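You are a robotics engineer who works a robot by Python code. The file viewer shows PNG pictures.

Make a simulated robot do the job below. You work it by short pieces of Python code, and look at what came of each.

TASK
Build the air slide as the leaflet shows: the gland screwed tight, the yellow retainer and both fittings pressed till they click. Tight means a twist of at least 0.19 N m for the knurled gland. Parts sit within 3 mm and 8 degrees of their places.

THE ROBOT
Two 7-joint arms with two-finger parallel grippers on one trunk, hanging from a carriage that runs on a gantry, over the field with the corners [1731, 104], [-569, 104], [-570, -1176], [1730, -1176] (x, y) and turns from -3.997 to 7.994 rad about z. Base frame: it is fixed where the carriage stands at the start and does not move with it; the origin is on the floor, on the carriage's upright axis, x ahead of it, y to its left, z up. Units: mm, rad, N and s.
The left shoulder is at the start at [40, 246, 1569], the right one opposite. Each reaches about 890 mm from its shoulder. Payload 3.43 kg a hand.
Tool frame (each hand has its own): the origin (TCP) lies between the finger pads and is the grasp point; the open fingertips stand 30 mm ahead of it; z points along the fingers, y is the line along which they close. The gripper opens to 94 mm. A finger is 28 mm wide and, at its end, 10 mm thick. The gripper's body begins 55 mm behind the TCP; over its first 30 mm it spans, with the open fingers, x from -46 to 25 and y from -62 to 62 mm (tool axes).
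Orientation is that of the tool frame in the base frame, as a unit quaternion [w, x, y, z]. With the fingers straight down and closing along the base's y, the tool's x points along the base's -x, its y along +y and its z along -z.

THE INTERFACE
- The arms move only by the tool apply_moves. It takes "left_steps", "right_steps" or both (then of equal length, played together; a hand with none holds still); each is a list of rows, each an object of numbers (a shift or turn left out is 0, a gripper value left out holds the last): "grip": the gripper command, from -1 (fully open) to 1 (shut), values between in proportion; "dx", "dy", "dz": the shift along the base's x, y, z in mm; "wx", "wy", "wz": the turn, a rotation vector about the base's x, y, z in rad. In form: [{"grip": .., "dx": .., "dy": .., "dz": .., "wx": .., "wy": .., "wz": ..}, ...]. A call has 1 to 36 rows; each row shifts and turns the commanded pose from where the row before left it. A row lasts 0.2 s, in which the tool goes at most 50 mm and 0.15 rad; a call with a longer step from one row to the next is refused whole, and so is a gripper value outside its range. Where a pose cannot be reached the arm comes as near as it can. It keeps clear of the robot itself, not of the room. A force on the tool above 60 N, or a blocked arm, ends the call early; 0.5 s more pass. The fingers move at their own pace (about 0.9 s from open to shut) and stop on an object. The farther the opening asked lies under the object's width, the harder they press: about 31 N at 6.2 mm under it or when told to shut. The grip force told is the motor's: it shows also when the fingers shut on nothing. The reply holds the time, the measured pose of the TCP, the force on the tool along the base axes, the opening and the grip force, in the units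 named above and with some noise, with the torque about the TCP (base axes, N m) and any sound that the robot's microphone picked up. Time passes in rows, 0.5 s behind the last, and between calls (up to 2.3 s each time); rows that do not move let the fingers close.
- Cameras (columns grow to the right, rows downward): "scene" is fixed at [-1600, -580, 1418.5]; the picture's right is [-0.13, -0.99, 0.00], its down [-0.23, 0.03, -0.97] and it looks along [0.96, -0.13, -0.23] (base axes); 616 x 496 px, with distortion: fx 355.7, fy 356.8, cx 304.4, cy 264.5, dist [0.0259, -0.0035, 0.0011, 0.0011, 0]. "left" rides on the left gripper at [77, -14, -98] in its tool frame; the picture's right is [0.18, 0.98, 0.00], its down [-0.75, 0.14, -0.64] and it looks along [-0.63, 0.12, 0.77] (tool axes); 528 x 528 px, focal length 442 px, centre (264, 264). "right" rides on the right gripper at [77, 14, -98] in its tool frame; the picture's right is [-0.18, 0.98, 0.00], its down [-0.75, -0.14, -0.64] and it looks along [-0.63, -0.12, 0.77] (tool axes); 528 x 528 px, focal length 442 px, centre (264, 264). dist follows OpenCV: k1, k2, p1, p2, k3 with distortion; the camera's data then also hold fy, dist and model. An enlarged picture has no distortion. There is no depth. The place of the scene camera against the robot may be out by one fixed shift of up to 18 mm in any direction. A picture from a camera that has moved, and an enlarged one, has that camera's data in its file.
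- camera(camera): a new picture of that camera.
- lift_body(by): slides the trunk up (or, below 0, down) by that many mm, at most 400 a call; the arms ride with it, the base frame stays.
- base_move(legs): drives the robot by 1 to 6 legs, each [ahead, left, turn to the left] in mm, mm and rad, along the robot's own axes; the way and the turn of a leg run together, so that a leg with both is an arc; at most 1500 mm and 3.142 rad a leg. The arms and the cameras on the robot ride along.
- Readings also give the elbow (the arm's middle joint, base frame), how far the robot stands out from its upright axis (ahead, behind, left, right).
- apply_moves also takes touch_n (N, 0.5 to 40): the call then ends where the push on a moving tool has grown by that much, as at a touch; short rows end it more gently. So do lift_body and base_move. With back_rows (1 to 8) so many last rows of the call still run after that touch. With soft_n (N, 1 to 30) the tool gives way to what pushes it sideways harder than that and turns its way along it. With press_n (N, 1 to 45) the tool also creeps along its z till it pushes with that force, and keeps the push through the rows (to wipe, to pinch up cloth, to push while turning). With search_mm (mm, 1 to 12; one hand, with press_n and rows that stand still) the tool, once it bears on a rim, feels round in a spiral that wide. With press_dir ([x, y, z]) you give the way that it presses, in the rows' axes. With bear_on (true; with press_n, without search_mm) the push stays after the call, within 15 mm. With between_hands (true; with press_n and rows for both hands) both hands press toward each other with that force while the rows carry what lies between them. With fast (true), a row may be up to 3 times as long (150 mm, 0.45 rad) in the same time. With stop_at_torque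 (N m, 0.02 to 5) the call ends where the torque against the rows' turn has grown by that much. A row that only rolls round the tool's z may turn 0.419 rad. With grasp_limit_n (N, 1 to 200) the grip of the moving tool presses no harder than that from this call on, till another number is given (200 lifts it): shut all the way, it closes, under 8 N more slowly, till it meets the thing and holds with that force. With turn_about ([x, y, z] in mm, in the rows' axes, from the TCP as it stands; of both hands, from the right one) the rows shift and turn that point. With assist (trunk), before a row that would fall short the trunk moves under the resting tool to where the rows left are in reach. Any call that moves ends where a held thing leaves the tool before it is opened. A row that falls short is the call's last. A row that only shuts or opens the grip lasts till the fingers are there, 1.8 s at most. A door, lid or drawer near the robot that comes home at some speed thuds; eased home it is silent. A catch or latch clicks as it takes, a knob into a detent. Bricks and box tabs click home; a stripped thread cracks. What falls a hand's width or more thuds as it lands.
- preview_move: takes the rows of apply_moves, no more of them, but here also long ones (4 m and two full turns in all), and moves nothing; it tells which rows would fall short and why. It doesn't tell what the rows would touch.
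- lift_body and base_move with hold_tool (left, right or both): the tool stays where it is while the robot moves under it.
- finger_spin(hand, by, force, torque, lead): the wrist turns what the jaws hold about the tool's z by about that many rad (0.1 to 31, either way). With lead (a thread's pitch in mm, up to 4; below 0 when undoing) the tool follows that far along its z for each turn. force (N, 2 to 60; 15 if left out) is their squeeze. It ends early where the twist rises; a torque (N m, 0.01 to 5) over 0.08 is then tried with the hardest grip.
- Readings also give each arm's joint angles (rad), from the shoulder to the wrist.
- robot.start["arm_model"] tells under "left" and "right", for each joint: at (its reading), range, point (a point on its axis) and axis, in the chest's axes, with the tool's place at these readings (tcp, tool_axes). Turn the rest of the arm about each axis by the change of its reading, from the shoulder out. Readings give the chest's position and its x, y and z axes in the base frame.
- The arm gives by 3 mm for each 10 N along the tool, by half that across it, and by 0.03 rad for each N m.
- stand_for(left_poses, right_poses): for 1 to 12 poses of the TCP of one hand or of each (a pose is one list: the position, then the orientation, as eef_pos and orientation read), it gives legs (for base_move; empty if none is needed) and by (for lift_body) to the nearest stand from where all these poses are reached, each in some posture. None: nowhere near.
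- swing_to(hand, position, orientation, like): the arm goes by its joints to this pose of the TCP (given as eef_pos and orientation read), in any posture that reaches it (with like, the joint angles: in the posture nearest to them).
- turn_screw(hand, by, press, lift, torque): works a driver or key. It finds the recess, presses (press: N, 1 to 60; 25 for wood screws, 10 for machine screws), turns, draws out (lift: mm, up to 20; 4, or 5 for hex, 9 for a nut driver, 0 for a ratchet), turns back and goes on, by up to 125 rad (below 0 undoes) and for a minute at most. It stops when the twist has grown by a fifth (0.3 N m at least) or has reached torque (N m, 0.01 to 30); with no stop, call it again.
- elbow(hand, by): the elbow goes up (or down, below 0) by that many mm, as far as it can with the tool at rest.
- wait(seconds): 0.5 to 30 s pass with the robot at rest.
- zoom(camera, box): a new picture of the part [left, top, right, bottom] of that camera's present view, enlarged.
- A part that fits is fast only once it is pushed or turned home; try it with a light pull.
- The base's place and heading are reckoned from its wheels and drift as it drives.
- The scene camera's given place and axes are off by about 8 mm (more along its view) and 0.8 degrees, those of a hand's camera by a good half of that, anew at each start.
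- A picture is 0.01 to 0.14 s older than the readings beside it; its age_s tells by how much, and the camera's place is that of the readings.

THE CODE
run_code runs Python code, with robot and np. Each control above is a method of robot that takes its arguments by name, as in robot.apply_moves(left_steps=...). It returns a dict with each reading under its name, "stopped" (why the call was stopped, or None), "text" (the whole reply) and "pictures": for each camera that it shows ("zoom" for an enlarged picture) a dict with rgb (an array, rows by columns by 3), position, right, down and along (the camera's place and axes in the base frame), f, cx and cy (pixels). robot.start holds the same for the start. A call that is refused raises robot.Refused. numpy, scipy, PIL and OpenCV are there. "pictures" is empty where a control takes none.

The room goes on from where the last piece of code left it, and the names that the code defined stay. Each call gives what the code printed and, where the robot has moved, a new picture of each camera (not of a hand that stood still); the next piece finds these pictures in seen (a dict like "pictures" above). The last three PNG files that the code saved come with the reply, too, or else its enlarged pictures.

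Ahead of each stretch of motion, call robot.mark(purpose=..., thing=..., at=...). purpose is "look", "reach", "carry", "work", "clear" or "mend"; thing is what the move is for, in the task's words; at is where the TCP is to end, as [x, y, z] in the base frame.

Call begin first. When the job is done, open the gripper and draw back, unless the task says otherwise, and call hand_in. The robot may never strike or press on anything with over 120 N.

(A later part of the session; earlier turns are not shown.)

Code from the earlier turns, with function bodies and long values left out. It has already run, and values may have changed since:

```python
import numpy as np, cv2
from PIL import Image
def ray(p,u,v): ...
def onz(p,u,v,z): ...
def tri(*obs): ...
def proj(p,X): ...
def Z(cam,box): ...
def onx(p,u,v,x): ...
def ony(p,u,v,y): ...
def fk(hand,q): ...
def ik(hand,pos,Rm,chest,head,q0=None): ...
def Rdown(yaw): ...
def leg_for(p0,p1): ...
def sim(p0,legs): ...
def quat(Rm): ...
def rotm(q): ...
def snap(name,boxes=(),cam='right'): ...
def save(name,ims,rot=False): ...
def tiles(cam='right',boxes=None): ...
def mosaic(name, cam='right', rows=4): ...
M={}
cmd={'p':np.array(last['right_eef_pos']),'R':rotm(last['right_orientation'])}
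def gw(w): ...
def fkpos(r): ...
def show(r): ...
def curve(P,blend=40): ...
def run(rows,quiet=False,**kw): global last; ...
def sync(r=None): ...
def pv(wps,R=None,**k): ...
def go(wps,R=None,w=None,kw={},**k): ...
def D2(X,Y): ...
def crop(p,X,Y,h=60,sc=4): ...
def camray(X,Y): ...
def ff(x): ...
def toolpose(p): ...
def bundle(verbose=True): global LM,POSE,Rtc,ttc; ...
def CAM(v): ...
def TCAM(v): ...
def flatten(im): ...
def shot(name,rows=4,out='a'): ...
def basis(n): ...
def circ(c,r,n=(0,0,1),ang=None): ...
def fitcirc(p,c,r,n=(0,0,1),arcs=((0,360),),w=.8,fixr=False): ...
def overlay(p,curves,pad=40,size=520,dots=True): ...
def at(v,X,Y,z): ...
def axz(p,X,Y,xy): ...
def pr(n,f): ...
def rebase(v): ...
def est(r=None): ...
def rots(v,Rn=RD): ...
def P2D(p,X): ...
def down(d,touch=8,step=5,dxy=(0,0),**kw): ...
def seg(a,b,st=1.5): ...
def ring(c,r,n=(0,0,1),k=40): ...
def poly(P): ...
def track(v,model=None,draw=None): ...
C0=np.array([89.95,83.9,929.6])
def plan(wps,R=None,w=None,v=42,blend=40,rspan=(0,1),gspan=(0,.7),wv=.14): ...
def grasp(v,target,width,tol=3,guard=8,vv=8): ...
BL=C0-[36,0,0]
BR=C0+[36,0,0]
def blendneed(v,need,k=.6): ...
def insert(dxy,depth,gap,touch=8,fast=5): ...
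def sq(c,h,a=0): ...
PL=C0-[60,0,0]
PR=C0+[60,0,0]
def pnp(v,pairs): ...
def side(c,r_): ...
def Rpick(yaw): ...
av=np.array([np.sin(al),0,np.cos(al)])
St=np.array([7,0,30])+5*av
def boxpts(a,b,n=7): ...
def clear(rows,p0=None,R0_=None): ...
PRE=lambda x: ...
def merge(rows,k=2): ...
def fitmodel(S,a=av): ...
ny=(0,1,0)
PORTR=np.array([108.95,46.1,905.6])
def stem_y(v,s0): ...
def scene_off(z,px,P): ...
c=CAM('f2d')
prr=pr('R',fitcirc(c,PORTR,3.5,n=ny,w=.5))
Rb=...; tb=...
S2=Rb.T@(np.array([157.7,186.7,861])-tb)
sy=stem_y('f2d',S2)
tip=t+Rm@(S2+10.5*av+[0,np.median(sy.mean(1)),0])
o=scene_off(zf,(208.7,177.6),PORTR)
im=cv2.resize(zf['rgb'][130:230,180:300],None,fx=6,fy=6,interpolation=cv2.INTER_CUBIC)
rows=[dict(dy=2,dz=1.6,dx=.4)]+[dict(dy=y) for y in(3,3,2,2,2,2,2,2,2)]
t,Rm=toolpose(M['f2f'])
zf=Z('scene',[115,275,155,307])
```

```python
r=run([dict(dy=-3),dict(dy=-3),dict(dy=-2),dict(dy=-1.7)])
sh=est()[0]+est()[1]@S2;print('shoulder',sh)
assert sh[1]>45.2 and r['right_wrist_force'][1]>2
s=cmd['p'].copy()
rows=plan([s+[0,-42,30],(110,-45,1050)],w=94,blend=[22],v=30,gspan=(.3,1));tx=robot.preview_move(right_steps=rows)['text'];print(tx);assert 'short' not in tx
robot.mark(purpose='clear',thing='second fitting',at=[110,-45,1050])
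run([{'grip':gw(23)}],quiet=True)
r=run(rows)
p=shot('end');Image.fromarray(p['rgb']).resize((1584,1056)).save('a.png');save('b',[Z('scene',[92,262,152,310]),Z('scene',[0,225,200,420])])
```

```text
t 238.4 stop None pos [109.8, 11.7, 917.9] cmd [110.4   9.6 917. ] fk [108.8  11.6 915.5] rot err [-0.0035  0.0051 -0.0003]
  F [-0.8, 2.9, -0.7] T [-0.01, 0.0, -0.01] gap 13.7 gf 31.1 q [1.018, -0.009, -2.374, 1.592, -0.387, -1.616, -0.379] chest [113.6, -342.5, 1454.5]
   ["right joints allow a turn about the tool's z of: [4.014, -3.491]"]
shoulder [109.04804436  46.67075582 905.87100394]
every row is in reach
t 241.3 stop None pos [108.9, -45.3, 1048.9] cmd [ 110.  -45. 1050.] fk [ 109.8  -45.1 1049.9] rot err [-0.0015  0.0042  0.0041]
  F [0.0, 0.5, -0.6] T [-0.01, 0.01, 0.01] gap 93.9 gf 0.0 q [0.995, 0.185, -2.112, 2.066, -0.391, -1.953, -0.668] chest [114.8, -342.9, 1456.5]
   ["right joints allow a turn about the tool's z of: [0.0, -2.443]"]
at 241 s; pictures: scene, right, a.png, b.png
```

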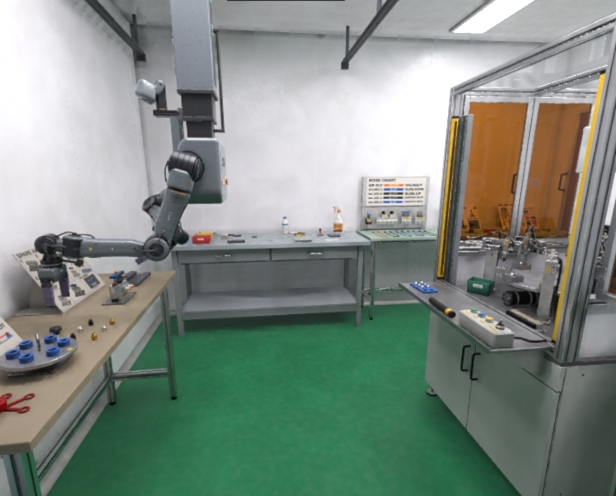

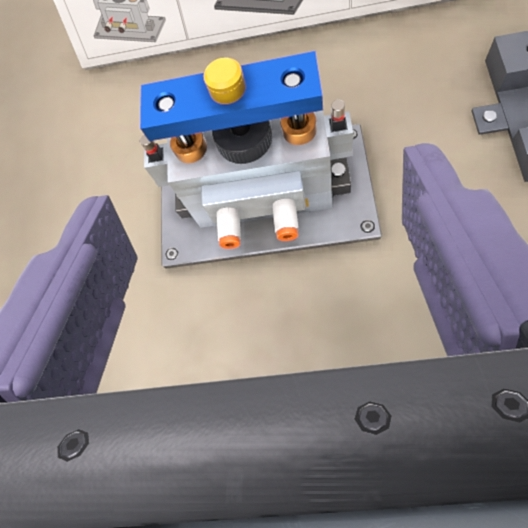

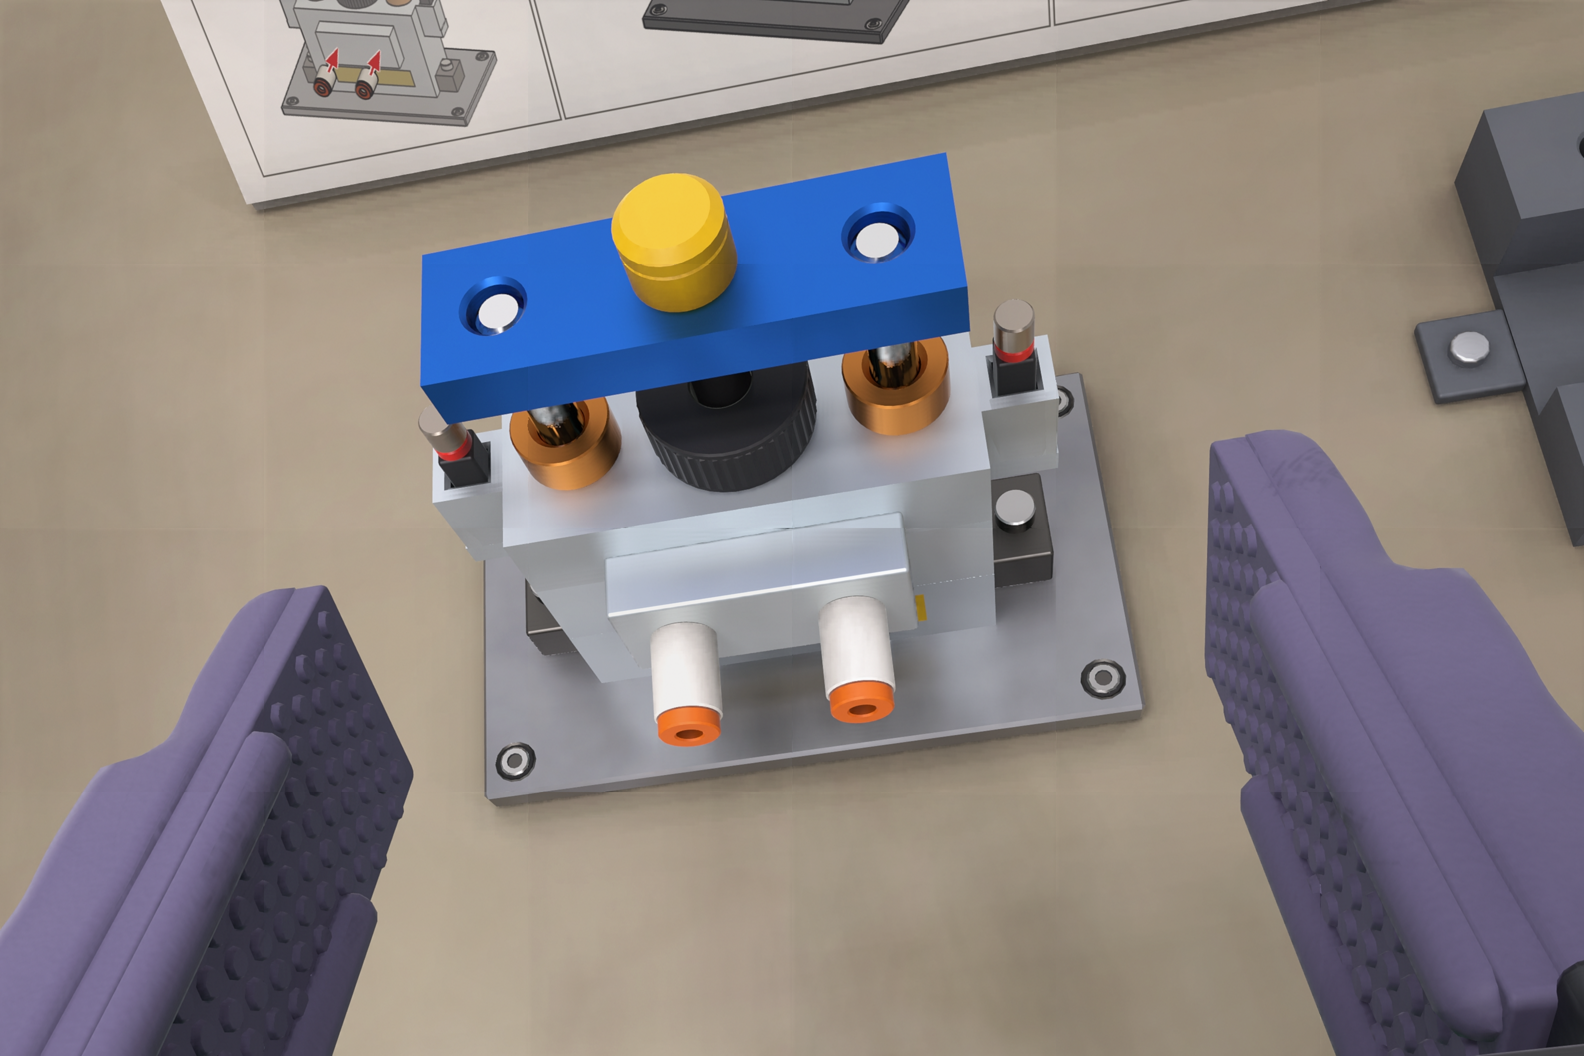

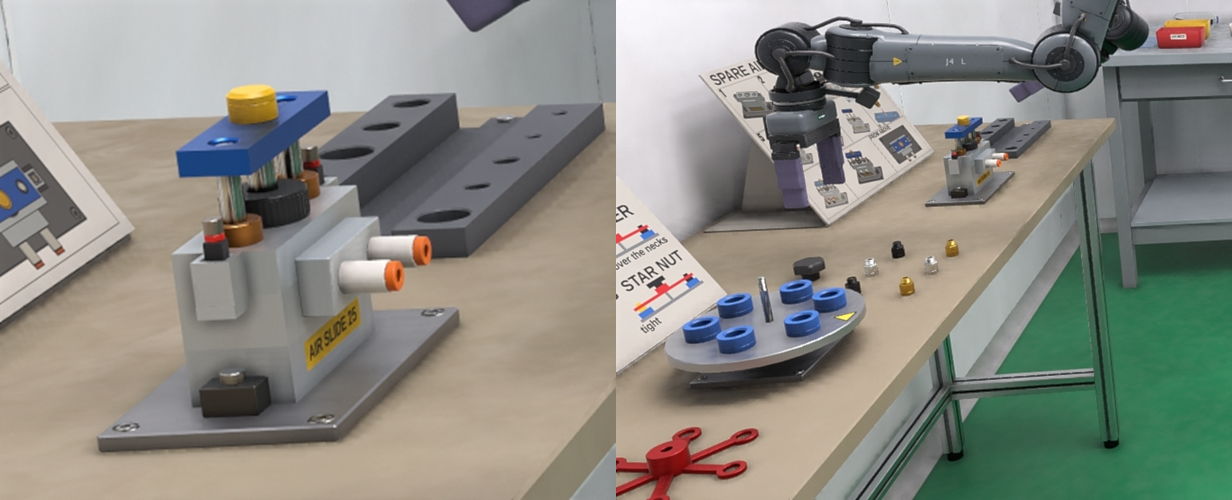

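```python
track('end');c=CAM('end')
def U(X,Y): return 1583-X,1055-Y
for n,px,xy in[('yoke hole L',(493,305),BL),('yoke hole R',(878,231),BR),('rod L',(498,312),BL),('rod R',(877,240),BR),('sensor R',(1014,317),PR),('sensor L',(438,425),PL),('retainer top',(668,215),C0)]:
    print(n,axz(c,*U(*px),xy[:2]).round(1))
for px in[(689,733),(862,709)]: print('collet',at('end',*U(*px),905.6).round(1))
```

```text
track end [ 108.81  -45.85 1048.89] d [-0.78 -0.3  -0.71] [-0.6  0.3  0.6] n 189 / 207 minus cmd [-1.19 -0.85 -1.11] rot [-1.4  4.8  3.2]
yoke hole L [ 53.9  83.9 976.1]
yoke hole R [126.   83.9 976.7]
rod L [ 54.1  84.  974. ]
rod R [125.6  83.9 974.6]
sensor R [150.   83.9 947.1]
sensor L [ 29.8  83.8 944.9]
retainer top [ 90.7  84.1 989.4]
collet [ 70.9  23.3 905.6]
collet [109.   23.2 905.6]
at 241 s; pictures: none, as the robot has not moved
```

Request:
hand_in()

```text
Handed in.
```

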